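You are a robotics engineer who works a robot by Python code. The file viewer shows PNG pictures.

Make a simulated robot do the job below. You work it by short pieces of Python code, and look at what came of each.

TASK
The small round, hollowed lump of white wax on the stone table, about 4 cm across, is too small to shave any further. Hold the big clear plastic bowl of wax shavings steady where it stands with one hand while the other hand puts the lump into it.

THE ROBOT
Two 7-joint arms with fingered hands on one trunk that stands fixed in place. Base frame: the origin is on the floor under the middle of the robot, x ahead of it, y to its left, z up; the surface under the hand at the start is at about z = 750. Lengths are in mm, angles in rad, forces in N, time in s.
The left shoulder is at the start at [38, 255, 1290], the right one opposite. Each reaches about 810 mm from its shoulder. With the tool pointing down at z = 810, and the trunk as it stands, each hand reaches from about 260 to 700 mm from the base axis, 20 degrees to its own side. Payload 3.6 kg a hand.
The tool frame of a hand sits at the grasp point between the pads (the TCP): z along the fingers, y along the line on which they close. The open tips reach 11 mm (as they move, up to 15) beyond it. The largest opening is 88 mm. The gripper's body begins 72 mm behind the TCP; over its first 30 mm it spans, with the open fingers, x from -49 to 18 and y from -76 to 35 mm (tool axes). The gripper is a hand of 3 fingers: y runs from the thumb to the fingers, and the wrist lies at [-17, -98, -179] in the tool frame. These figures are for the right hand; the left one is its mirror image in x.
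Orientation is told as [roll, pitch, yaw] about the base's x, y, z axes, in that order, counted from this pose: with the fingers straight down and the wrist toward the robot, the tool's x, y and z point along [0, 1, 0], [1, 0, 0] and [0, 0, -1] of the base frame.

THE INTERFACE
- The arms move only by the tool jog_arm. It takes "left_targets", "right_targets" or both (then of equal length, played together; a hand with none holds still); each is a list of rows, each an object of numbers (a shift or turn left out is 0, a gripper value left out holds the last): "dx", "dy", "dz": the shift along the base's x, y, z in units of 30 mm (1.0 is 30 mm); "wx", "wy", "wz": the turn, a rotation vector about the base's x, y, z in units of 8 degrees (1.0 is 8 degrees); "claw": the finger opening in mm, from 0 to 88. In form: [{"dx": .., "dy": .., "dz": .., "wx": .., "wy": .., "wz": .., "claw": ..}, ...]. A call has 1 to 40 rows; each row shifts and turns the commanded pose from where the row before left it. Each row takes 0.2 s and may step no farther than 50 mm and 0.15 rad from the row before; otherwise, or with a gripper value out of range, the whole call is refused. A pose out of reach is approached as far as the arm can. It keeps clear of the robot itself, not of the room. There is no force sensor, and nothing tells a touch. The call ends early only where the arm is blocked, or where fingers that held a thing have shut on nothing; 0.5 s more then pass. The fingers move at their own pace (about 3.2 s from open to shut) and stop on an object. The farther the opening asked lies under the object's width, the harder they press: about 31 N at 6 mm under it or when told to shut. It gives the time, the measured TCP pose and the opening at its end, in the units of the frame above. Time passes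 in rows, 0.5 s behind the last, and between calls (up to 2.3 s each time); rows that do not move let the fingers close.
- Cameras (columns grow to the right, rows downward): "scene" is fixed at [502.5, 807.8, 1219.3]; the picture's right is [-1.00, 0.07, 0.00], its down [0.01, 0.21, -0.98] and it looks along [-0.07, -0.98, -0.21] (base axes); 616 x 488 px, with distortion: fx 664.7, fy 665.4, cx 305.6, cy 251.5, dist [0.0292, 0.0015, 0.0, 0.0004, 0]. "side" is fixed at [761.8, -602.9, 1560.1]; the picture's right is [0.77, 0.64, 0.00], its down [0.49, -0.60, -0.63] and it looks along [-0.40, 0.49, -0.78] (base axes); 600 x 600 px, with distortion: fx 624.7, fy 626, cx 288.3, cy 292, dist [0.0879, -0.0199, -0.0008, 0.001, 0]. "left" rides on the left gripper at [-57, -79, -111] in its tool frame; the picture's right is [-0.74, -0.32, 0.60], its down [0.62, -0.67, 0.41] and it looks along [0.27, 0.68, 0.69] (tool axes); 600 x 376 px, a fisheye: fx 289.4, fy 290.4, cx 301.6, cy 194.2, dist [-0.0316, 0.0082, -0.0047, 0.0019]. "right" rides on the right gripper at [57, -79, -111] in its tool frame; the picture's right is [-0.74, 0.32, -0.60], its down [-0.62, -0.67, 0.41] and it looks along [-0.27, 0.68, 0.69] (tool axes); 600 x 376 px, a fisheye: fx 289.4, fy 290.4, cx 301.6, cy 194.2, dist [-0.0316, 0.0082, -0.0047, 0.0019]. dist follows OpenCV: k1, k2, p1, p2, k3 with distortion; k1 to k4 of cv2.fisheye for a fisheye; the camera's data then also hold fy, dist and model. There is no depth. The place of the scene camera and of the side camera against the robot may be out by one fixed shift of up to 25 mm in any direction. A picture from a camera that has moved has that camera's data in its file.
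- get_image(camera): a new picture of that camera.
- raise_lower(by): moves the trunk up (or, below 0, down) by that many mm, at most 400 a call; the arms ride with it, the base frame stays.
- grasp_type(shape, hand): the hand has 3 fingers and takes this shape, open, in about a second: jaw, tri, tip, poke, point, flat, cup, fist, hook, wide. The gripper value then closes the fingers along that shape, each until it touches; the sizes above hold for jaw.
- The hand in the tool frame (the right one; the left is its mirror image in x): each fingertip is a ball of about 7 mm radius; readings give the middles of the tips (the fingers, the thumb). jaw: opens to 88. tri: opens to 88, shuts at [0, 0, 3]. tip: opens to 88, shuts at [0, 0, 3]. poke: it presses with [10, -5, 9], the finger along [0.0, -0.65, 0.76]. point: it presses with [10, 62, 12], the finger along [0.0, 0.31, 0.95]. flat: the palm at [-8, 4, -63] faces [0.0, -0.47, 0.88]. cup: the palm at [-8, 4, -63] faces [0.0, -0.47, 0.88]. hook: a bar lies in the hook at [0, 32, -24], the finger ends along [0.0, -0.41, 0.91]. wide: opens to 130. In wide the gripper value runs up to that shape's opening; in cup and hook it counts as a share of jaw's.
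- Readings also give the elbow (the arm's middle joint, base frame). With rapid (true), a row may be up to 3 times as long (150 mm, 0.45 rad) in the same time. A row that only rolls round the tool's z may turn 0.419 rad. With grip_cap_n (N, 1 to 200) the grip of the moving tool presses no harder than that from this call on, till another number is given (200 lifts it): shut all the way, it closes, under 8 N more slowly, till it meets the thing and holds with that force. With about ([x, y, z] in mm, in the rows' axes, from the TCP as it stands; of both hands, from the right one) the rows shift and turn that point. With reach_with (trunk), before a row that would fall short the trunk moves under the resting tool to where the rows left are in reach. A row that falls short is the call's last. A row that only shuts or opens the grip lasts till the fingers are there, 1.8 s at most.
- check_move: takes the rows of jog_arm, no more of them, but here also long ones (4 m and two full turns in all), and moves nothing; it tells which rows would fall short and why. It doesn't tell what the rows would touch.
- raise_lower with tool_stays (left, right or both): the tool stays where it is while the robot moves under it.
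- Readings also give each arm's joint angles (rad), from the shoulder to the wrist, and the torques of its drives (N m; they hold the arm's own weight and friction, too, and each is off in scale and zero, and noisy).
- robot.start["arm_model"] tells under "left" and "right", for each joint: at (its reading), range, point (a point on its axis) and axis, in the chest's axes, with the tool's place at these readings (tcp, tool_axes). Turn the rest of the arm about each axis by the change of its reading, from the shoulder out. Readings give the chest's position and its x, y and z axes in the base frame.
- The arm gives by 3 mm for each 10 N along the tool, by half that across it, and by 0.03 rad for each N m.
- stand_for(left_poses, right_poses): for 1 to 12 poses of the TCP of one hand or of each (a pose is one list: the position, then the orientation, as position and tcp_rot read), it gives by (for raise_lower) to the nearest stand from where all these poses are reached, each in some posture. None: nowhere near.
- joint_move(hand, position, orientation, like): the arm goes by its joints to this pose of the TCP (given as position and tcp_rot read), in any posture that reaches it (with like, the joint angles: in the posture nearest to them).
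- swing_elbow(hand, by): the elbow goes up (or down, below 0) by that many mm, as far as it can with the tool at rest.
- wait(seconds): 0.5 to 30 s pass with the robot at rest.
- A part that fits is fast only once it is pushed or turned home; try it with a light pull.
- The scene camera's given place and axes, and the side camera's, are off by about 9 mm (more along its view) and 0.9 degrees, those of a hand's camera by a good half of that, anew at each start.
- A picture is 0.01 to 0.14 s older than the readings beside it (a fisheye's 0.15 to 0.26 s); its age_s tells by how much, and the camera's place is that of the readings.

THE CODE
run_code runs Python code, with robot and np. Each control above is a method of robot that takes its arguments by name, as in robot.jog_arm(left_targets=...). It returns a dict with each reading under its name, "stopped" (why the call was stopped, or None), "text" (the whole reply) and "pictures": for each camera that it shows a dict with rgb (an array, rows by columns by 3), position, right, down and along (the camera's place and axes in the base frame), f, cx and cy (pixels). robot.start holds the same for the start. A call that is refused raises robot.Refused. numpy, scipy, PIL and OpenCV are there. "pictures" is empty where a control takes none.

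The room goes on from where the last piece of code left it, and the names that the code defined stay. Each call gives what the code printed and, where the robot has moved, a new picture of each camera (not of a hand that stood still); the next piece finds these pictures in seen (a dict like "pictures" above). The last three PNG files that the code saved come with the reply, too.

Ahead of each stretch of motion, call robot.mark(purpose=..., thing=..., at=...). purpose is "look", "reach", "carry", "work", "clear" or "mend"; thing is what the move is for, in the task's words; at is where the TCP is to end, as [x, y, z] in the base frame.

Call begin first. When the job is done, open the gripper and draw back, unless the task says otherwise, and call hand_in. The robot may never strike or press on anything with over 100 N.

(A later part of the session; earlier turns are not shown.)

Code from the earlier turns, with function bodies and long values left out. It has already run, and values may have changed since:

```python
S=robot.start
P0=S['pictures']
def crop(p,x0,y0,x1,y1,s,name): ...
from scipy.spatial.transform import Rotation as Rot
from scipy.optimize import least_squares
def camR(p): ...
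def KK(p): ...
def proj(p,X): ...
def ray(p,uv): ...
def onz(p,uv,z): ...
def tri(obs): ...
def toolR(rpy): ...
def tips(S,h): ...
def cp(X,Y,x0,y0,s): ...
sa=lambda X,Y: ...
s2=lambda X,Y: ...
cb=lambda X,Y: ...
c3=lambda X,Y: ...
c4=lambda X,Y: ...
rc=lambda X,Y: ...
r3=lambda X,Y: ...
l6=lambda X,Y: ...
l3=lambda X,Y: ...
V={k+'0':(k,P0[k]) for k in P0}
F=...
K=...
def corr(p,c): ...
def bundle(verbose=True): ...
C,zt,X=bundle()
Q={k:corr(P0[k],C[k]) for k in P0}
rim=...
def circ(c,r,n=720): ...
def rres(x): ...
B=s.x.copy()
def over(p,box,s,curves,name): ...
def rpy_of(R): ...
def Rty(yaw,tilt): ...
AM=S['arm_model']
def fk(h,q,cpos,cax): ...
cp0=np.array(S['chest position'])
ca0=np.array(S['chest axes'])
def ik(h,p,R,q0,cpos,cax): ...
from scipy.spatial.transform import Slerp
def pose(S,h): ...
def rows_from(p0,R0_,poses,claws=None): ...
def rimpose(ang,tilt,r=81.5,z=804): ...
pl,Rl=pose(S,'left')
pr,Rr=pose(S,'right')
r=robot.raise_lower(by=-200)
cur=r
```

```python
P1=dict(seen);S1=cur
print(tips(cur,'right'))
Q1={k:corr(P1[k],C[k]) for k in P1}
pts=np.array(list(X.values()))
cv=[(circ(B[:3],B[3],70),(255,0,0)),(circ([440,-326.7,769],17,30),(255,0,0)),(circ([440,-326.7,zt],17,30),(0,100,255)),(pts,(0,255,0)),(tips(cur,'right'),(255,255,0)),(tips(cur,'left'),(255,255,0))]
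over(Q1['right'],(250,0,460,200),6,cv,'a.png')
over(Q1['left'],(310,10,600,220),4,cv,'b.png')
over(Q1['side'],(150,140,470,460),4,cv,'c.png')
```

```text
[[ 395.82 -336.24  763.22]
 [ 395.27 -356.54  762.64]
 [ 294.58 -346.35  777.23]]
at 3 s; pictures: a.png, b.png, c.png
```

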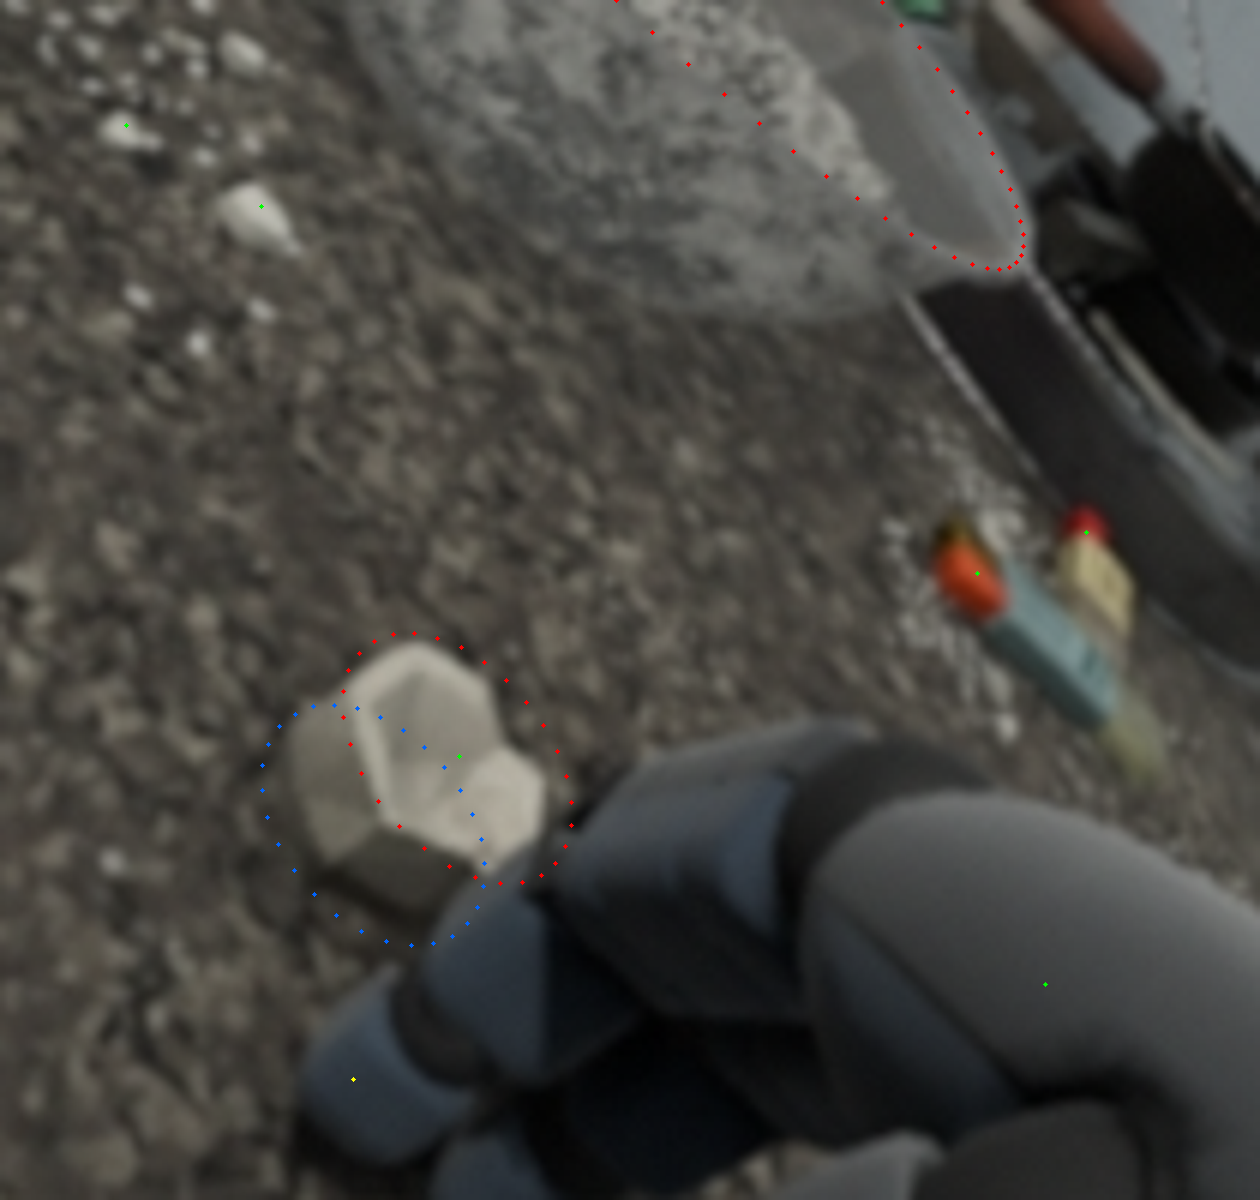

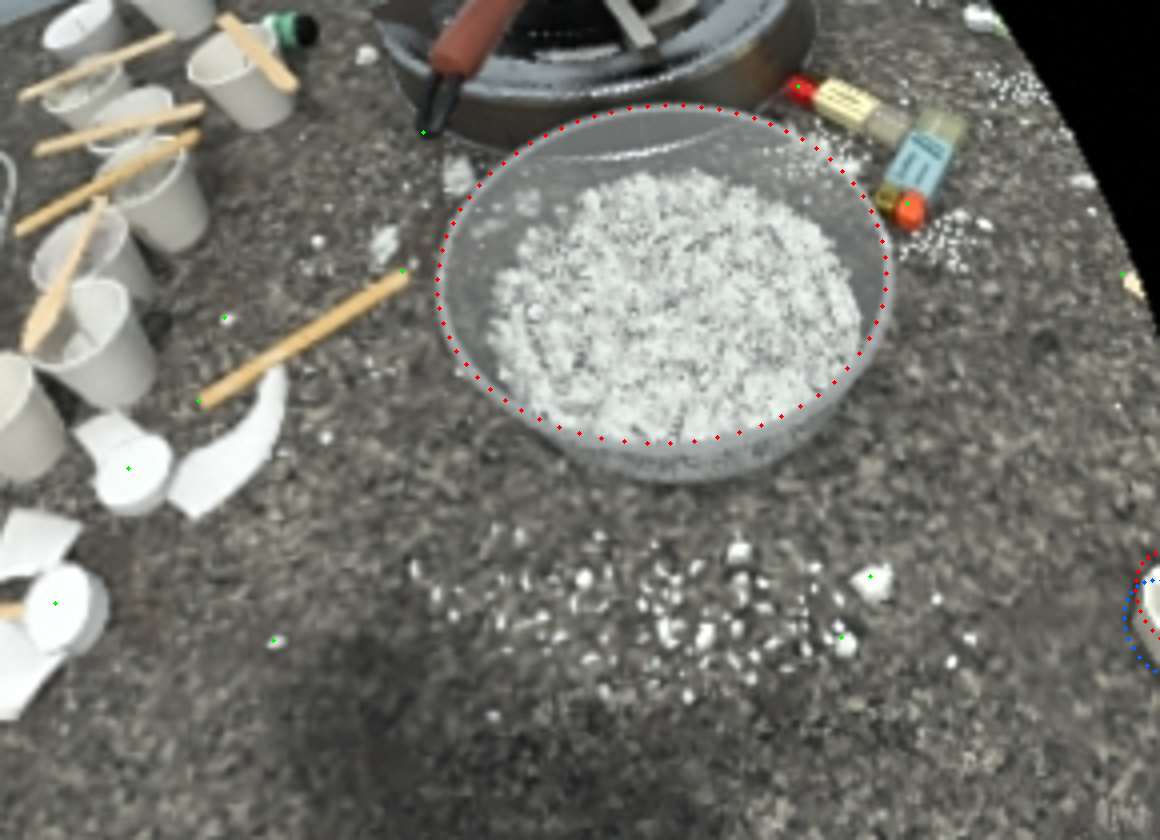

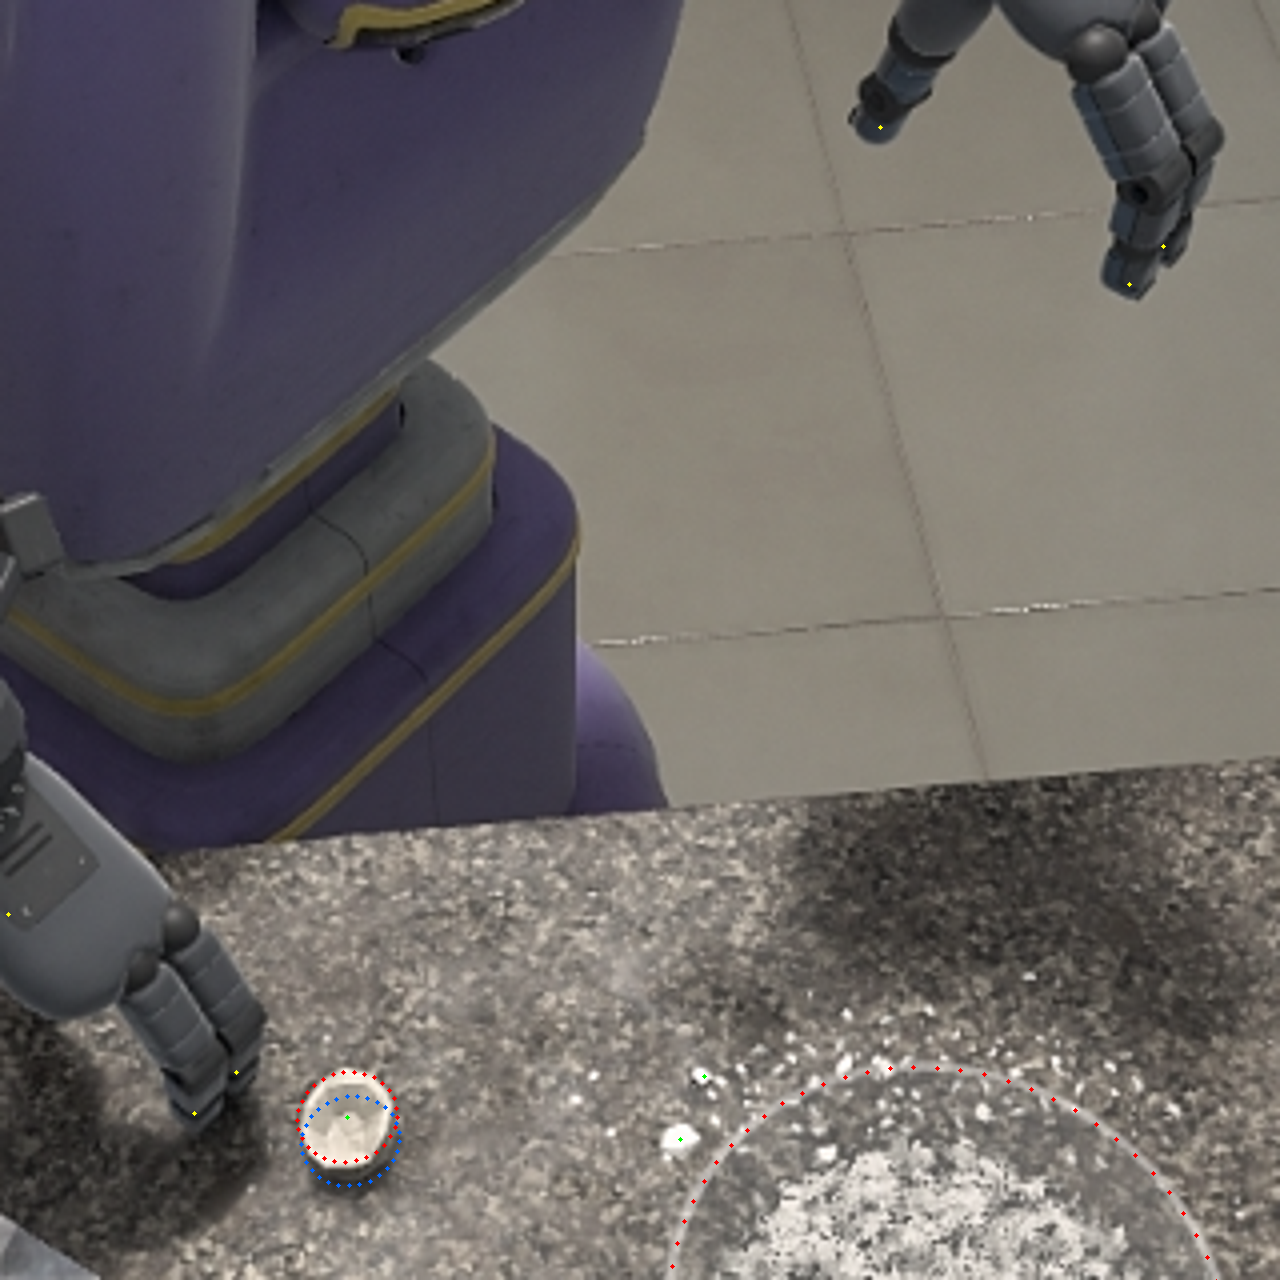

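```python
V['right1']=('right',P1['right']);V['left1']=('left',P1['left'])
ra=lambda X,Y:cp(X,Y,250,0,6); lb=lambda X,Y:cp(X,Y,310,10,4); sc=lambda X,Y:cp(X,Y,150,140,4)
for n,uv in dict(bit=ra(256,215),blob=ra(124,131),orange=ra(975,578),red=ra(1086,524)).items(): F[n]['right1']=uv
for n,uv in dict(bit=lb(873,582),blob=lb(845,643),orange=lb(910,208),red=lb(800,89),loop=lb(426,134),st2a=lb(407,276),st2b=lb(201,403),dot1=lb(276,643),dot2=lb(227,319),disc=lb(57,606),disc2=lb(131,471)).items(): F[n]['left1']=uv
TL1=tips(S1,'left');TR1=tips(S1,'right')
K+=[('side0',TL1[2],sc(877,124),1.5),('side0',TL1[0],sc(1127,276),1.5),('side0',TR1[1],sc(197,1108),1.5)]
C,zt,X=bundle(False)
print(X['lump'])
Q={k:corr(P0[k],C[k]) for k in P0};Q['left1']=corr(P1['left'],C['left']);Q['right1']=corr(P1['right'],C['right'])
rim['left1']=[lb(*p) for p in [(440,280),(458,215),(510,156),(580,118),(670,104),(760,120),(830,160),(875,215),(890,280),(870,345),(820,398),(750,434),(670,446),(590,438),(520,410),(462,355)]]
s=least_squares(rres,B,diff_step=1e-4);print(s.x,np.sqrt(np.mean(s.fun**2)));B=s.x.copy()
# lump corners
sl=lambda X,Y:cp(X,Y,216,400,20); cl=lambda X,Y:cp(X,Y,290,335,24)
for o in [[(Q['side'],sl(405,145)),(Q['right1'],ra(385,818)),(Q['scene'],cl(490,345))],
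          [(Q['side'],sl(635,320)),(Q['right1'],ra(345,700)),(Q['scene'],cl(265,330))],
          [(Q['side'],sl(530,600)),(Q['right1'],ra(420,640)),(Q['scene'],cl(195,295))],
          [(Q['side'],sl(215,315)),(Q['right1'],ra(490,870)),(Q['scene'],cl(610,295))]]:
    print(tri(o))
def smooth(n):
    t=np.arange(1,n+1)/n;return t*t*(3-2*t)
def bez(P,s):
    P=[np.array(p,float) for p in P]
    while len(P)>1: P=[(1-s)*a+s*b for a,b in zip(P[:-1],P[1:])]
    return P[0]
def path(P,Ra,Rb,n):
    sl_=Slerp([0,1],Rot.from_matrix([Ra,Rb]));return [(bez(P,s),sl_(min(s,1)).as_matrix()) for s in smooth(n)]
pl,Rl=pose(cur,'left');pr,Rr=pose(cur,'right')
gL,RL=rimpose(133,22,r=80.5,z=803)
preL=gL-45*RL[:,2]
RR=Rty(40,0);preR=np.array([440,-326.5,797])
n=14
PL=path([pl,preL-70*RL[:,2],preL],Rl,RL,n)
PR=path([pr,pr+[20,0,45],preR+[-25,0,20],preR],Rr,RR,n)
rowsL=rows_from(pl,Rl,PL,[36]*n);rowsR=rows_from(pr,Rr,PR,[62]*n)
for (p,R),(p2,R2) in zip(PR,PL): print(p,(p+R@[10,51,3]),p2)
print(robot.check_move(left_targets=rowsL+rows_from(preL,RL,[(gL,RL)]*4),right_targets=rowsR+rows_from(preR,RR,[([440,-326.5,766],RR),([460,-326.5,850],RR),([646,-288,850],Rty(50,0)),([646,-288,800],Rty(50,0))]))['text'])
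```

```text
scene [-2.79 16.69 -0.16] [ 0.83  0.52 -0.41]
side [ 2.41  7.39 16.56] [-0.22  0.13 -0.56]
left [ 5.64 -5.28  3.14] [ 0.63 -0.44  0.13]
right [ 1.21 -1.46 -3.03] [0.37 0.05 0.12]
table 749.1963698727311 1.355959273006862 shift [  1.3    3.49 -14.85] sd first [1.09 1.09 1.47] cost 23.699498696038802
[ 439.78 -327.42  766.61]
[ 644.78 -276.01  809.65   84.47] 0.6019957565372199
(array([ 429.32, -319.6 ,  766.07]), [array([-1.1,  4. ]), array([-2.1, -7.9]), array([ 2.4, -0.4])])
(array([ 447.1 , -314.36,  763.96]), [array([-0.4,  0.6]), array([ 6.6, -5.2]), array([2.2, 2.6])])
(array([ 455.64, -324.99,  764.47]), [array([ 4.3, -4.6]), array([8.9, 8.3]), array([0.1, 1.8])])
(array([ 425.35, -333.87,  766.9 ]), [array([-0.8,  0.8]), array([-5.7,  0.2]), array([-0.9, -1.7])])
[ 345.89 -346.39  773.74] [ 396.04 -335.82  764.62] [478.45 -25.96 992.71]
[ 348.59 -346.22  778.87] [ 398.46 -334.22  770.01] [485.16 -38.97 985.78]
[ 353.25 -345.63  785.91] [ 402.61 -331.44  777.45] [495.02 -58.01 975.28]
[ 360.   -344.36  793.47] [ 408.58 -327.41  785.53] [506.88 -80.69 962.08]
[ 368.78 -342.31  800.34] [ 416.23 -322.2   793.01] [ 519.61 -104.73  947.06]
[ 379.2  -339.58  805.61] [ 425.19 -316.12  798.93] [ 532.19 -128.14  931.04]
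[ 390.62 -336.45  808.77] [ 434.83 -309.62  802.77] [ 543.84 -149.32  914.79]
[ 402.22 -333.32  809.73] [ 444.38 -303.27  804.4 ] [ 553.98 -167.21  899.02]
[ 413.12 -330.59  808.73] [ 453.11 -297.59  804.03] [ 562.29 -181.28  884.32]
[ 422.61 -328.54  806.32] [ 460.42 -292.99  802.18] [ 568.67 -191.5   871.27]
[ 430.19 -327.27  803.2 ] [ 465.99 -289.66  799.53] [ 573.23 -198.26  860.34]
[ 435.62 -326.68  800.13] [ 469.78 -287.53  796.82] [ 576.19 -202.24  851.98]
[ 438.89 -326.51  797.86] [ 471.93 -286.41  794.78] [ 577.84 -204.22  846.62]
[ 440.  -326.5  797. ] [ 472.64 -286.06  794.  ] [ 578.38 -204.81  844.72]
every row is in reach
left fingertips at the last pose, as now bent (base frame): [[615.0, -259.0, 820.0], [630.0, -245.0, 820.0], [557.0, -182.0, 783.0]]
right fingertips at the last pose, as now bent (base frame): [[672.0, -242.0, 798.0], [687.0, -255.0, 798.0], [614.0, -327.0, 800.0]]
at 3 s; pictures: scene, side
```

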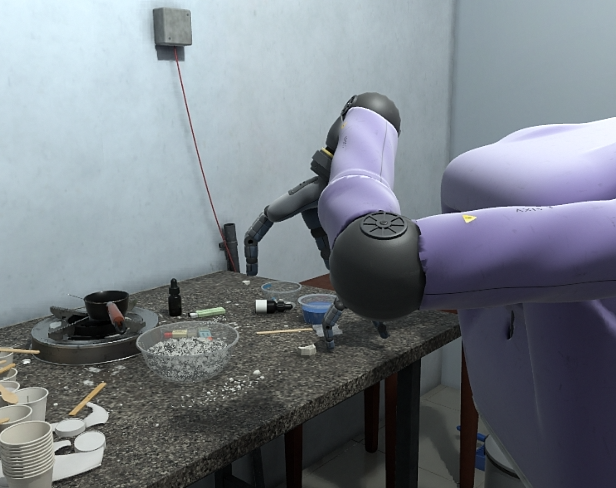

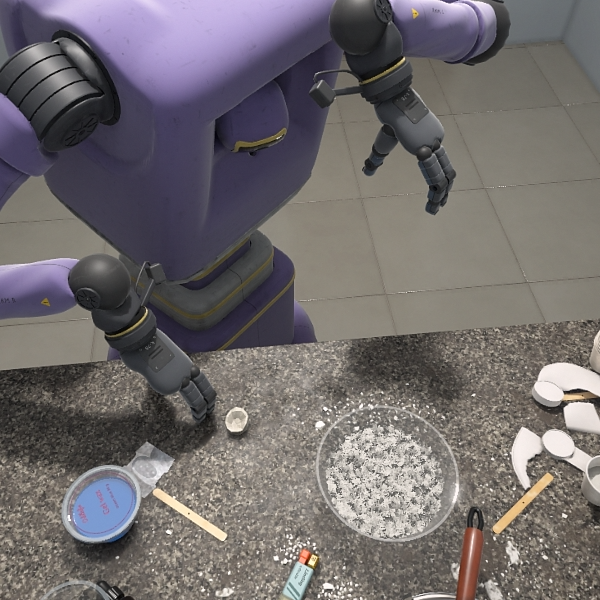

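```python
gL,RL=rimpose(133,22,r=80.5,z=802)
preL=gL-45*RL[:,2]
RR=Rty(38,0);preR=np.array([440,-327,797.])
n=14
PL=path([pl,preL-70*RL[:,2],preL],Rl,RL,n)
PR=path([pr,pr+[25,0,45],preR+[-25,0,18],preR],Rr,RR,n)
rowsL=rows_from(pl,Rl,PL,[34]*n);rowsR=rows_from(pr,Rr,PR,[56]*n)
robot.mark(purpose="reach",thing="rim of the big clear plastic bowl (left hand), lump of white wax (right hand)",at=[float(v) for v in preL])
cur=robot.jog_arm(left_targets=rowsL,right_targets=rowsR)
print(preL,preR);print(cur['text'])
```

```text
[ 578.38 -204.81  843.72] [ 440. -327.  797.]
time: 7.0
left_position: [578.5, -203.6, 844.0]
left_tcp_rot: [-0.003, -0.389, -0.818]
left_opening: 34.1
left_shape: jaw
left_fingertips: [[-10.0, 24.2, 2.8], [9.7, 23.9, 3.4], [0.3, -25.0, 2.4]]
left_joint angles: [1.515, -0.086, -1.613, 1.26, 0.546, -0.674, 0.972]
left_joint torques: [14.72, -2.4, 5.62, 1.9, -0.33, 0.46, 0.1]
left_elbow: [389.7, 198.5, 1007.9]
right_position: [439.8, -326.7, 798.7]
right_tcp_rot: [0.003, 0.002, 0.665]
right_opening: 56.5
right_shape: jaw
right_fingertips: [[10.6, 35.5, 2.7], [-9.7, 34.6, 2.7], [-0.5, -35.5, 3.3]]
right_joint angles: [0.145, 1.093, -0.058, 2.178, 1.178, -1.112, -0.106]
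right_joint torques: [5.1, 9.44, 4.42, 3.67, -0.03, 0.5, 0.07]
right_elbow: [115.0, -531.3, 940.2]
left joints allow a turn about the tool's z of: [0.349, -1.047]
right joints allow a turn about the tool's z of: [1.396, -3.316]
trunk travel left (down, up): [-232.0, 525.0]
chest position: [78.1, -1.5, 1089.0]
chest axes: [[0.9807, 0.0003, -0.1954], [0.0, 1.0, 0.0015], [0.1954, -0.0014, 0.9807]]
at 7 s; pictures: scene, right, left, side
```

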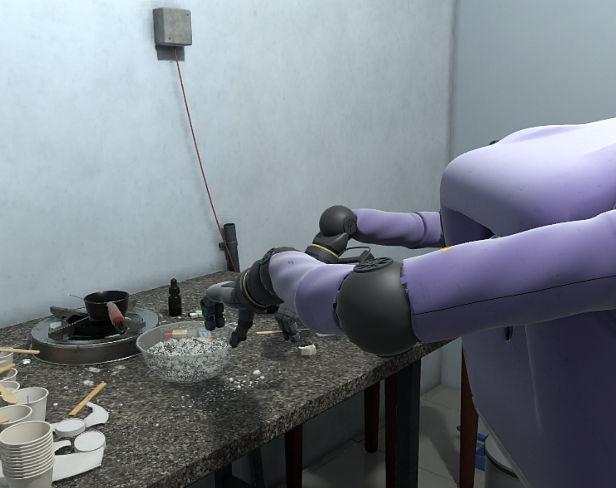

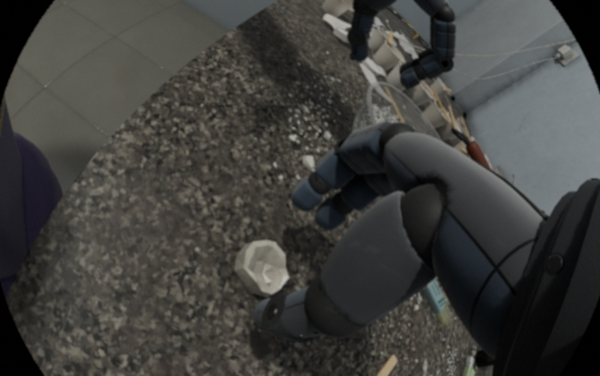

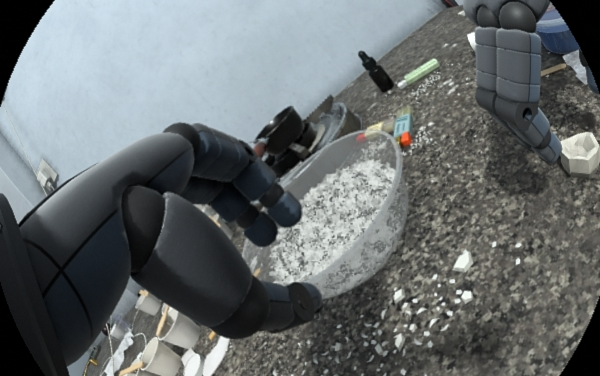

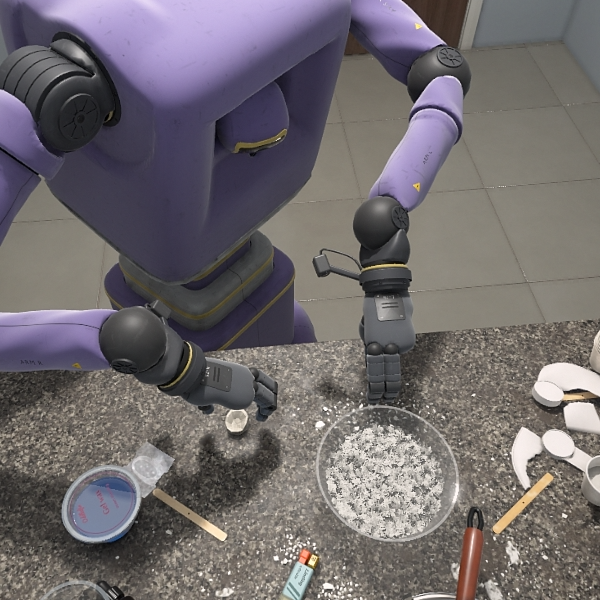

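```python
P2=dict(seen);S2=cur
Q2={k:corr(P2[k],C[k]) for k in P2}
pts=np.array(list(X.values()))
cv=[(circ(B[:3],B[3],90),(255,0,0)),(circ([B[0],B[1],783],71,70),(0,255,255)),(circ([440,-327.2,767],17,30),(255,0,0)),(circ([440,-327.2,zt],17,30),(0,100,255)),(pts,(0,255,0)),(tips(cur,'right'),(255,255,0)),(tips(cur,'left'),(255,255,0)),([gL],(255,0,255))]
over(Q2['right'],(220,20,480,310),4,cv,'a.png')
over(Q2['left'],(230,100,600,330),4,cv,'b.png')
over(Q2['scene'],(120,290,330,400),6,cv,'c.png')
```

```text
at 7 s; pictures: a.png, b.png, c.png
```

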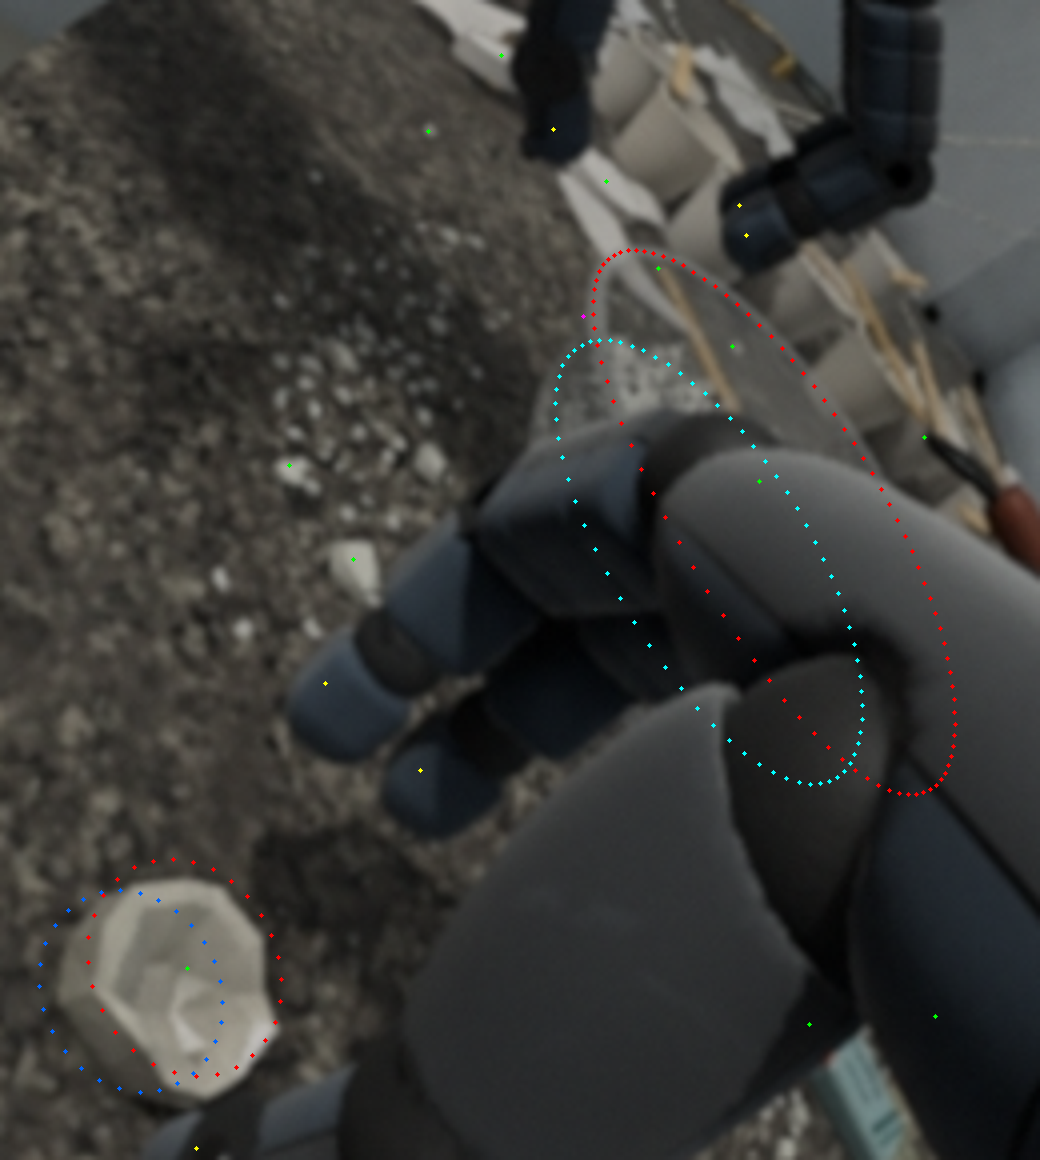

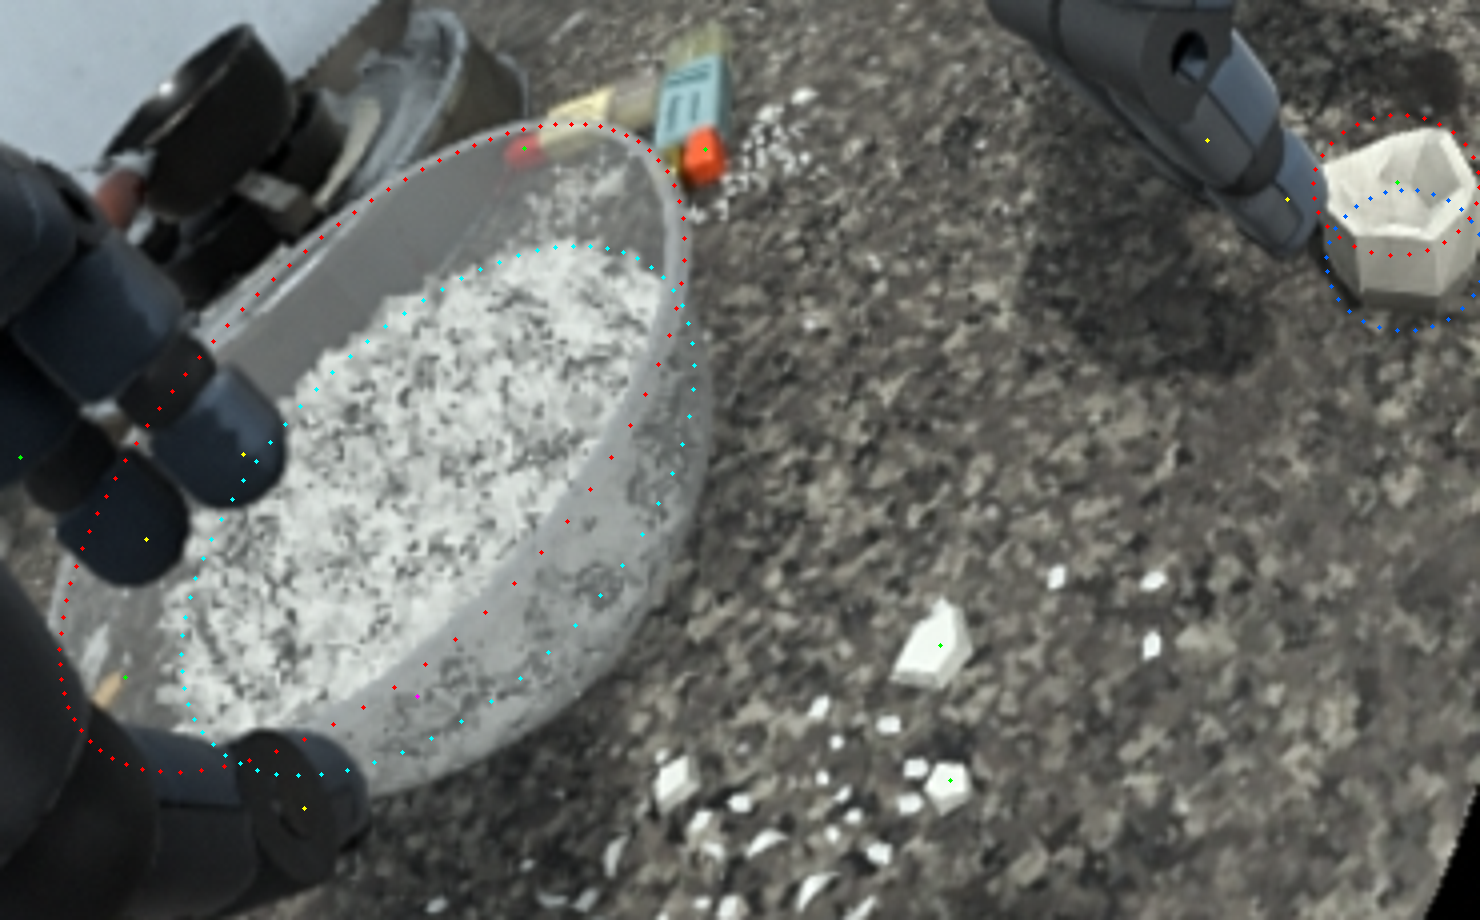

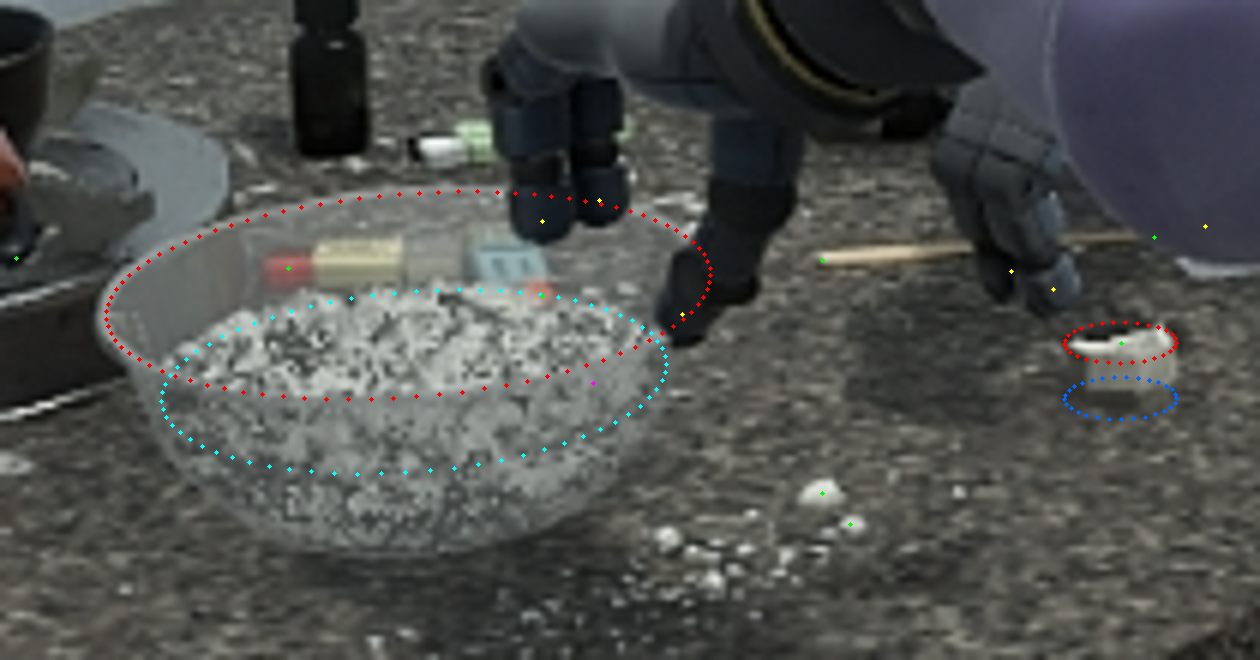

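```python
l2=lambda X,Y:cp(X,Y,230,100,4); r2=lambda X,Y:cp(X,Y,220,20,4)
sil=[(Q2['left'],l2(*p)) for p in [(697,330),(710,420),(695,530),(640,630),(550,715),(420,785)]]+[(Q['right1'],ra(*p)) for p in [(960,285),(900,298),(800,320),(680,310),(520,240),(400,130)]]+[(Q['scene'],cp(*p,125,310,10)) for p in [(1075,370),(1058,440),(1020,520),(960,600),(168,415),(195,490),(250,585)]]+[(Q2['right'],r2(*p)) for p in [(575,325),(545,375),(533,430)]]
zs=np.array([806,802,798,794,790,785,780,770])
for p,uv in sil:
    print(np.array([np.linalg.norm(onz(p,uv,z)[0,:2]-B[:2]) for z in zs]))
# lump top outline from the two close views
print(onz(Q2['left'],[l2(*p) for p in [(1323,167),(1328,218),(1362,238),(1430,238),(1473,205),(1475,178),(1445,130),(1405,132)]],766.5))
print(onz(Q2['right'],[r2(*p) for p in [(93,980),(104,915),(128,886),(218,881),(263,935),(277,1030),(215,1092),(185,1080)]],766.5))
```

```text
[86.82 83.58 80.6  77.94 75.6  73.2  71.43 69.94]
[95.94 92.14 88.46 84.9  81.49 77.46 73.73 67.35]
[104.12 100.15  96.2   92.3   88.43  83.66  78.98  69.93]
[107.16 103.11  99.07  95.03  91.    85.96  80.93  70.91]
[106.04 101.97  97.9   93.84  89.79  84.74  79.7   69.67]
[101.39  97.49  93.65  89.87  86.18  81.68  77.35  69.27]
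[ 86.22  82.39  80.97  82.09  85.65  93.08 103.15 128.58]
[101.06  93.08  86.26  80.91  77.31  75.67  77.37  89.66]
[132.47 123.29 114.38 105.8   97.67  88.28  80.06  68.74]
[156.57 147.7  138.89 130.16 121.52 110.88 100.47  80.73]
[171.78 163.31 154.84 146.38 137.92 127.34 116.78  95.7 ]
[170.52 162.03 153.55 145.08 136.62 126.08 115.56  94.68]
[86.07 81.11 77.28 74.77 73.71 74.49 77.55 89.4 ]
[103.41  96.15  89.47  83.52  78.46  73.68  70.92  72.24]
[126.29 117.81 109.57 101.63  94.07  85.3   77.53  66.37]
[149.82 140.85 131.98 123.21 114.58 104.04  93.85  75.13]
[ 85.26  81.78  79.59  78.8   79.45  82.24  87.01 101.28]
[101.03  94.44  88.57  83.57  79.61  76.35  75.2   79.43]
[128.83 120.48 112.38 104.6   97.21  88.67  81.13  70.3 ]
[87.1  82.91 79.64 77.39 76.26 76.5  78.55 87.44]
[102.45  96.56  91.06  86.01  81.52  76.8   73.28  70.45]
[114.02 107.65 101.44  95.43  89.66  82.87  76.65  66.56]
[[ 453.81 -334.94  766.5 ]
 [ 454.92 -322.3   766.5 ]
 [ 449.11 -316.2   766.5 ]
 [ 436.12 -313.29  766.5 ]
 [ 426.07 -318.61  766.5 ]
 [ 424.02 -324.58  766.5 ]
 [ 426.85 -337.6   766.5 ]
 [ 435.19 -339.31  766.5 ]]
[[ 423.87 -324.49  766.5 ]
 [ 429.6  -315.95  766.5 ]
 [ 435.39 -312.82  766.5 ]
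 [ 451.52 -316.18  766.5 ]
 [ 455.81 -326.68  766.5 ]
 [ 451.19 -341.54  766.5 ]
 [ 436.06 -346.41  766.5 ]
 [ 432.01 -342.95  766.5 ]]
at 7 s; pictures: none, as the robot has not moved
```

```python
pl,Rl=pose(cur,'left');pr,Rr=pose(cur,'right')
gL,RL=rimpose(133,22,r=78.5,z=800)
gR=np.array([440,-328.5,763.5])
n=6
rowsL=rows_from(pl,Rl,path([pl,gL],Rl,RL,n),[22]*n)
rowsR=rows_from(pr,Rr,path([pr,gR],Rr,RR,n),[52]*n)
robot.mark(purpose="reach",thing="rim of the big clear plastic bowl (left hand), lump of white wax (right hand)",at=[float(v) for v in gL])
cur=robot.jog_arm(left_targets=rowsL,right_targets=rowsR)
print(gL,gR);print(cur['text'])
if not cur['stopped'] and np.linalg.norm(np.array(cur['left_position'])-gL)<3:
    robot.mark(purpose="work",thing="hold the big clear plastic bowl steady",at=[float(v) for v in gL])
    cur=robot.jog_arm(left_targets=[{'claw':0}],grip_cap_n=12)
    print(cur['text'])
```

```text
[ 591.24 -218.6   800.  ] [ 440.  -328.5  763.5]
time: 8.6
left_position: [591.1, -218.7, 800.8]
left_tcp_rot: [0.003, -0.381, -0.82]
left_opening: 20.6
left_shape: jaw
left_fingertips: [[-9.4, 17.8, 3.8], [10.4, 17.7, 3.9], [-0.3, -18.7, 2.2]]
left_joint angles: [1.44, -0.183, -1.641, 1.04, 0.532, -0.555, 0.918]
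left_joint torques: [14.66, -3.32, 4.84, 2.19, -0.23, 0.56, 0.1]
left_elbow: [381.2, 167.8, 986.7]
right_position: [441.2, -328.1, 762.1]
right_tcp_rot: [-0.002, -0.002, 0.664]
right_opening: 52.0
right_shape: jaw
right_fingertips: [[9.4, 32.8, 4.2], [-10.7, 33.0, 3.7], [0.1, -33.7, 3.3]]
right_joint angles: [0.101, 1.049, -0.098, 2.126, 1.121, -1.038, -0.161]
right_joint torques: [4.68, 8.7, 4.04, 3.46, 0.05, 0.39, 0.07]
right_elbow: [107.8, -526.4, 926.4]
left joints allow a turn about the tool's z of: [0.175, -0.873]
right joints allow a turn about the tool's z of: [2.094, -3.316]
trunk travel left (down, up): [-232.0, 525.0]
chest position: [78.1, -1.6, 1089.1]
chest axes: [[0.9807, 0.0003, -0.1954], [0.0, 1.0, 0.0016], [0.1954, -0.0015, 0.9807]]
time: 9.9
left_position: [591.0, -218.8, 801.2]
left_tcp_rot: [0.003, -0.381, -0.82]
left_opening: 0.0
left_shape: jaw
left_fingertips: [[-9.8, 6.5, 3.6], [10.1, 7.0, 3.3], [0.1, -6.9, 2.8]]
left_joint angles: [1.44, -0.183, -1.639, 1.04, 0.532, -0.557, 0.918]
left_joint torques: [13.66, -2.84, 4.58, 1.91, -0.34, 0.49, 0.14]
left_elbow: [381.2, 167.8, 986.7]
right_position: [441.2, -328.2, 762.0]
right_tcp_rot: [-0.002, -0.002, 0.664]
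right_opening: 52.0
right_shape: jaw
right_fingertips: [[9.4, 32.8, 4.2], [-10.7, 33.0, 3.7], [0.1, -33.7, 3.3]]
right_joint angles: [0.101, 1.049, -0.098, 2.126, 1.121, -1.038, -0.161]
right_joint torques: [5.26, 8.86, 4.19, 3.74, 0.09, 0.38, 0.04]
right_elbow: [107.8, -526.4, 926.4]
left joints allow a turn about the tool's z of: [0.175, -0.873]
trunk travel left (down, up): [-232.0, 525.0]
chest position: [78.1, -1.6, 1089.0]
chest axes: [[0.9807, 0.0003, -0.1954], [0.0, 1.0, 0.0016], [0.1954, -0.0015, 0.9807]]
at 10 s; pictures: scene, right, left, side
```

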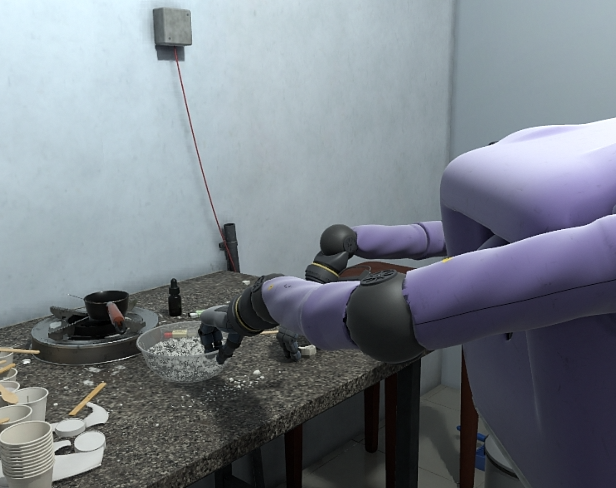

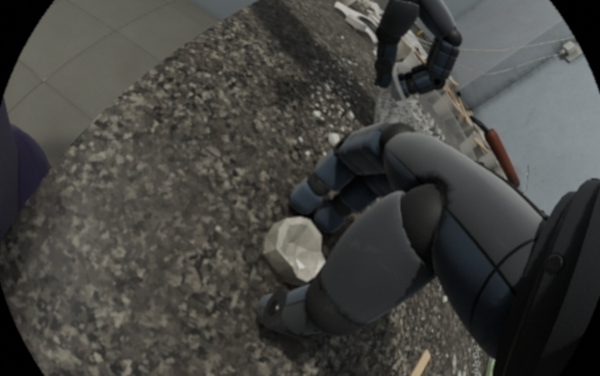

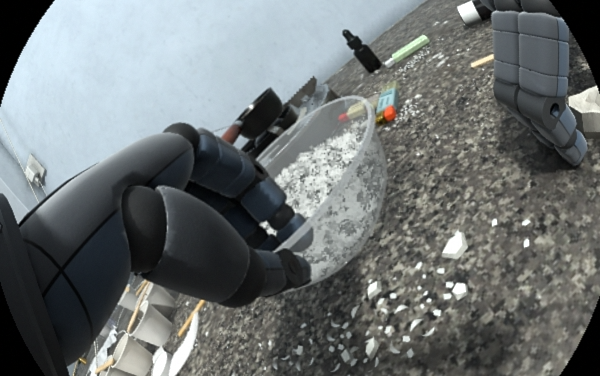

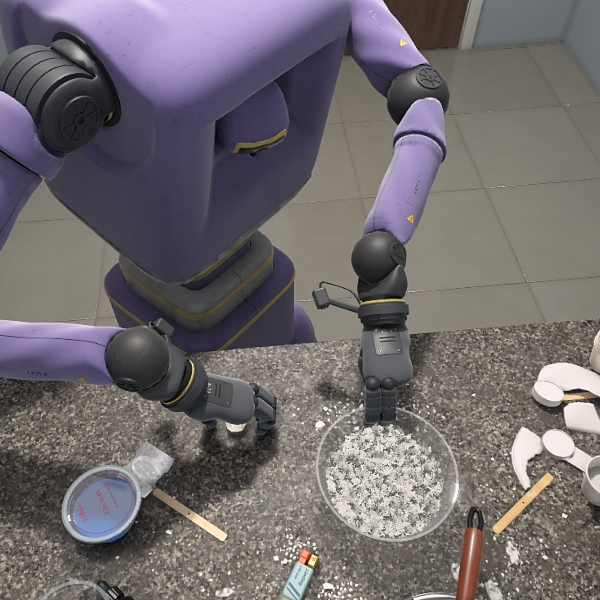

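```python
P3=dict(seen);S3=cur
Q3={k:corr(P3[k],C[k]) for k in P3}
cv=[(circ(B[:3],B[3],60),(255,0,0)),(tips(cur,'right'),(255,255,0)),(tips(cur,'left'),(255,255,0))]
over(Q3['right'],(350,20,480,140),9,cv,'a.png')
over(Q3['left'],(220,80,420,310),5,cv,'b.png')
over(Q3['scene'],(120,290,330,400),6,cv,'c.png')
for t in tips(cur,'left'): print(np.linalg.norm(t[:2]-B[:2]),t[2])
```

```text
71.84477155402517 800.2478857195088
71.48293750877173 800.767715939728
83.8827829193123 796.0353113375096
at 10 s; pictures: a.png, b.png, c.png
```

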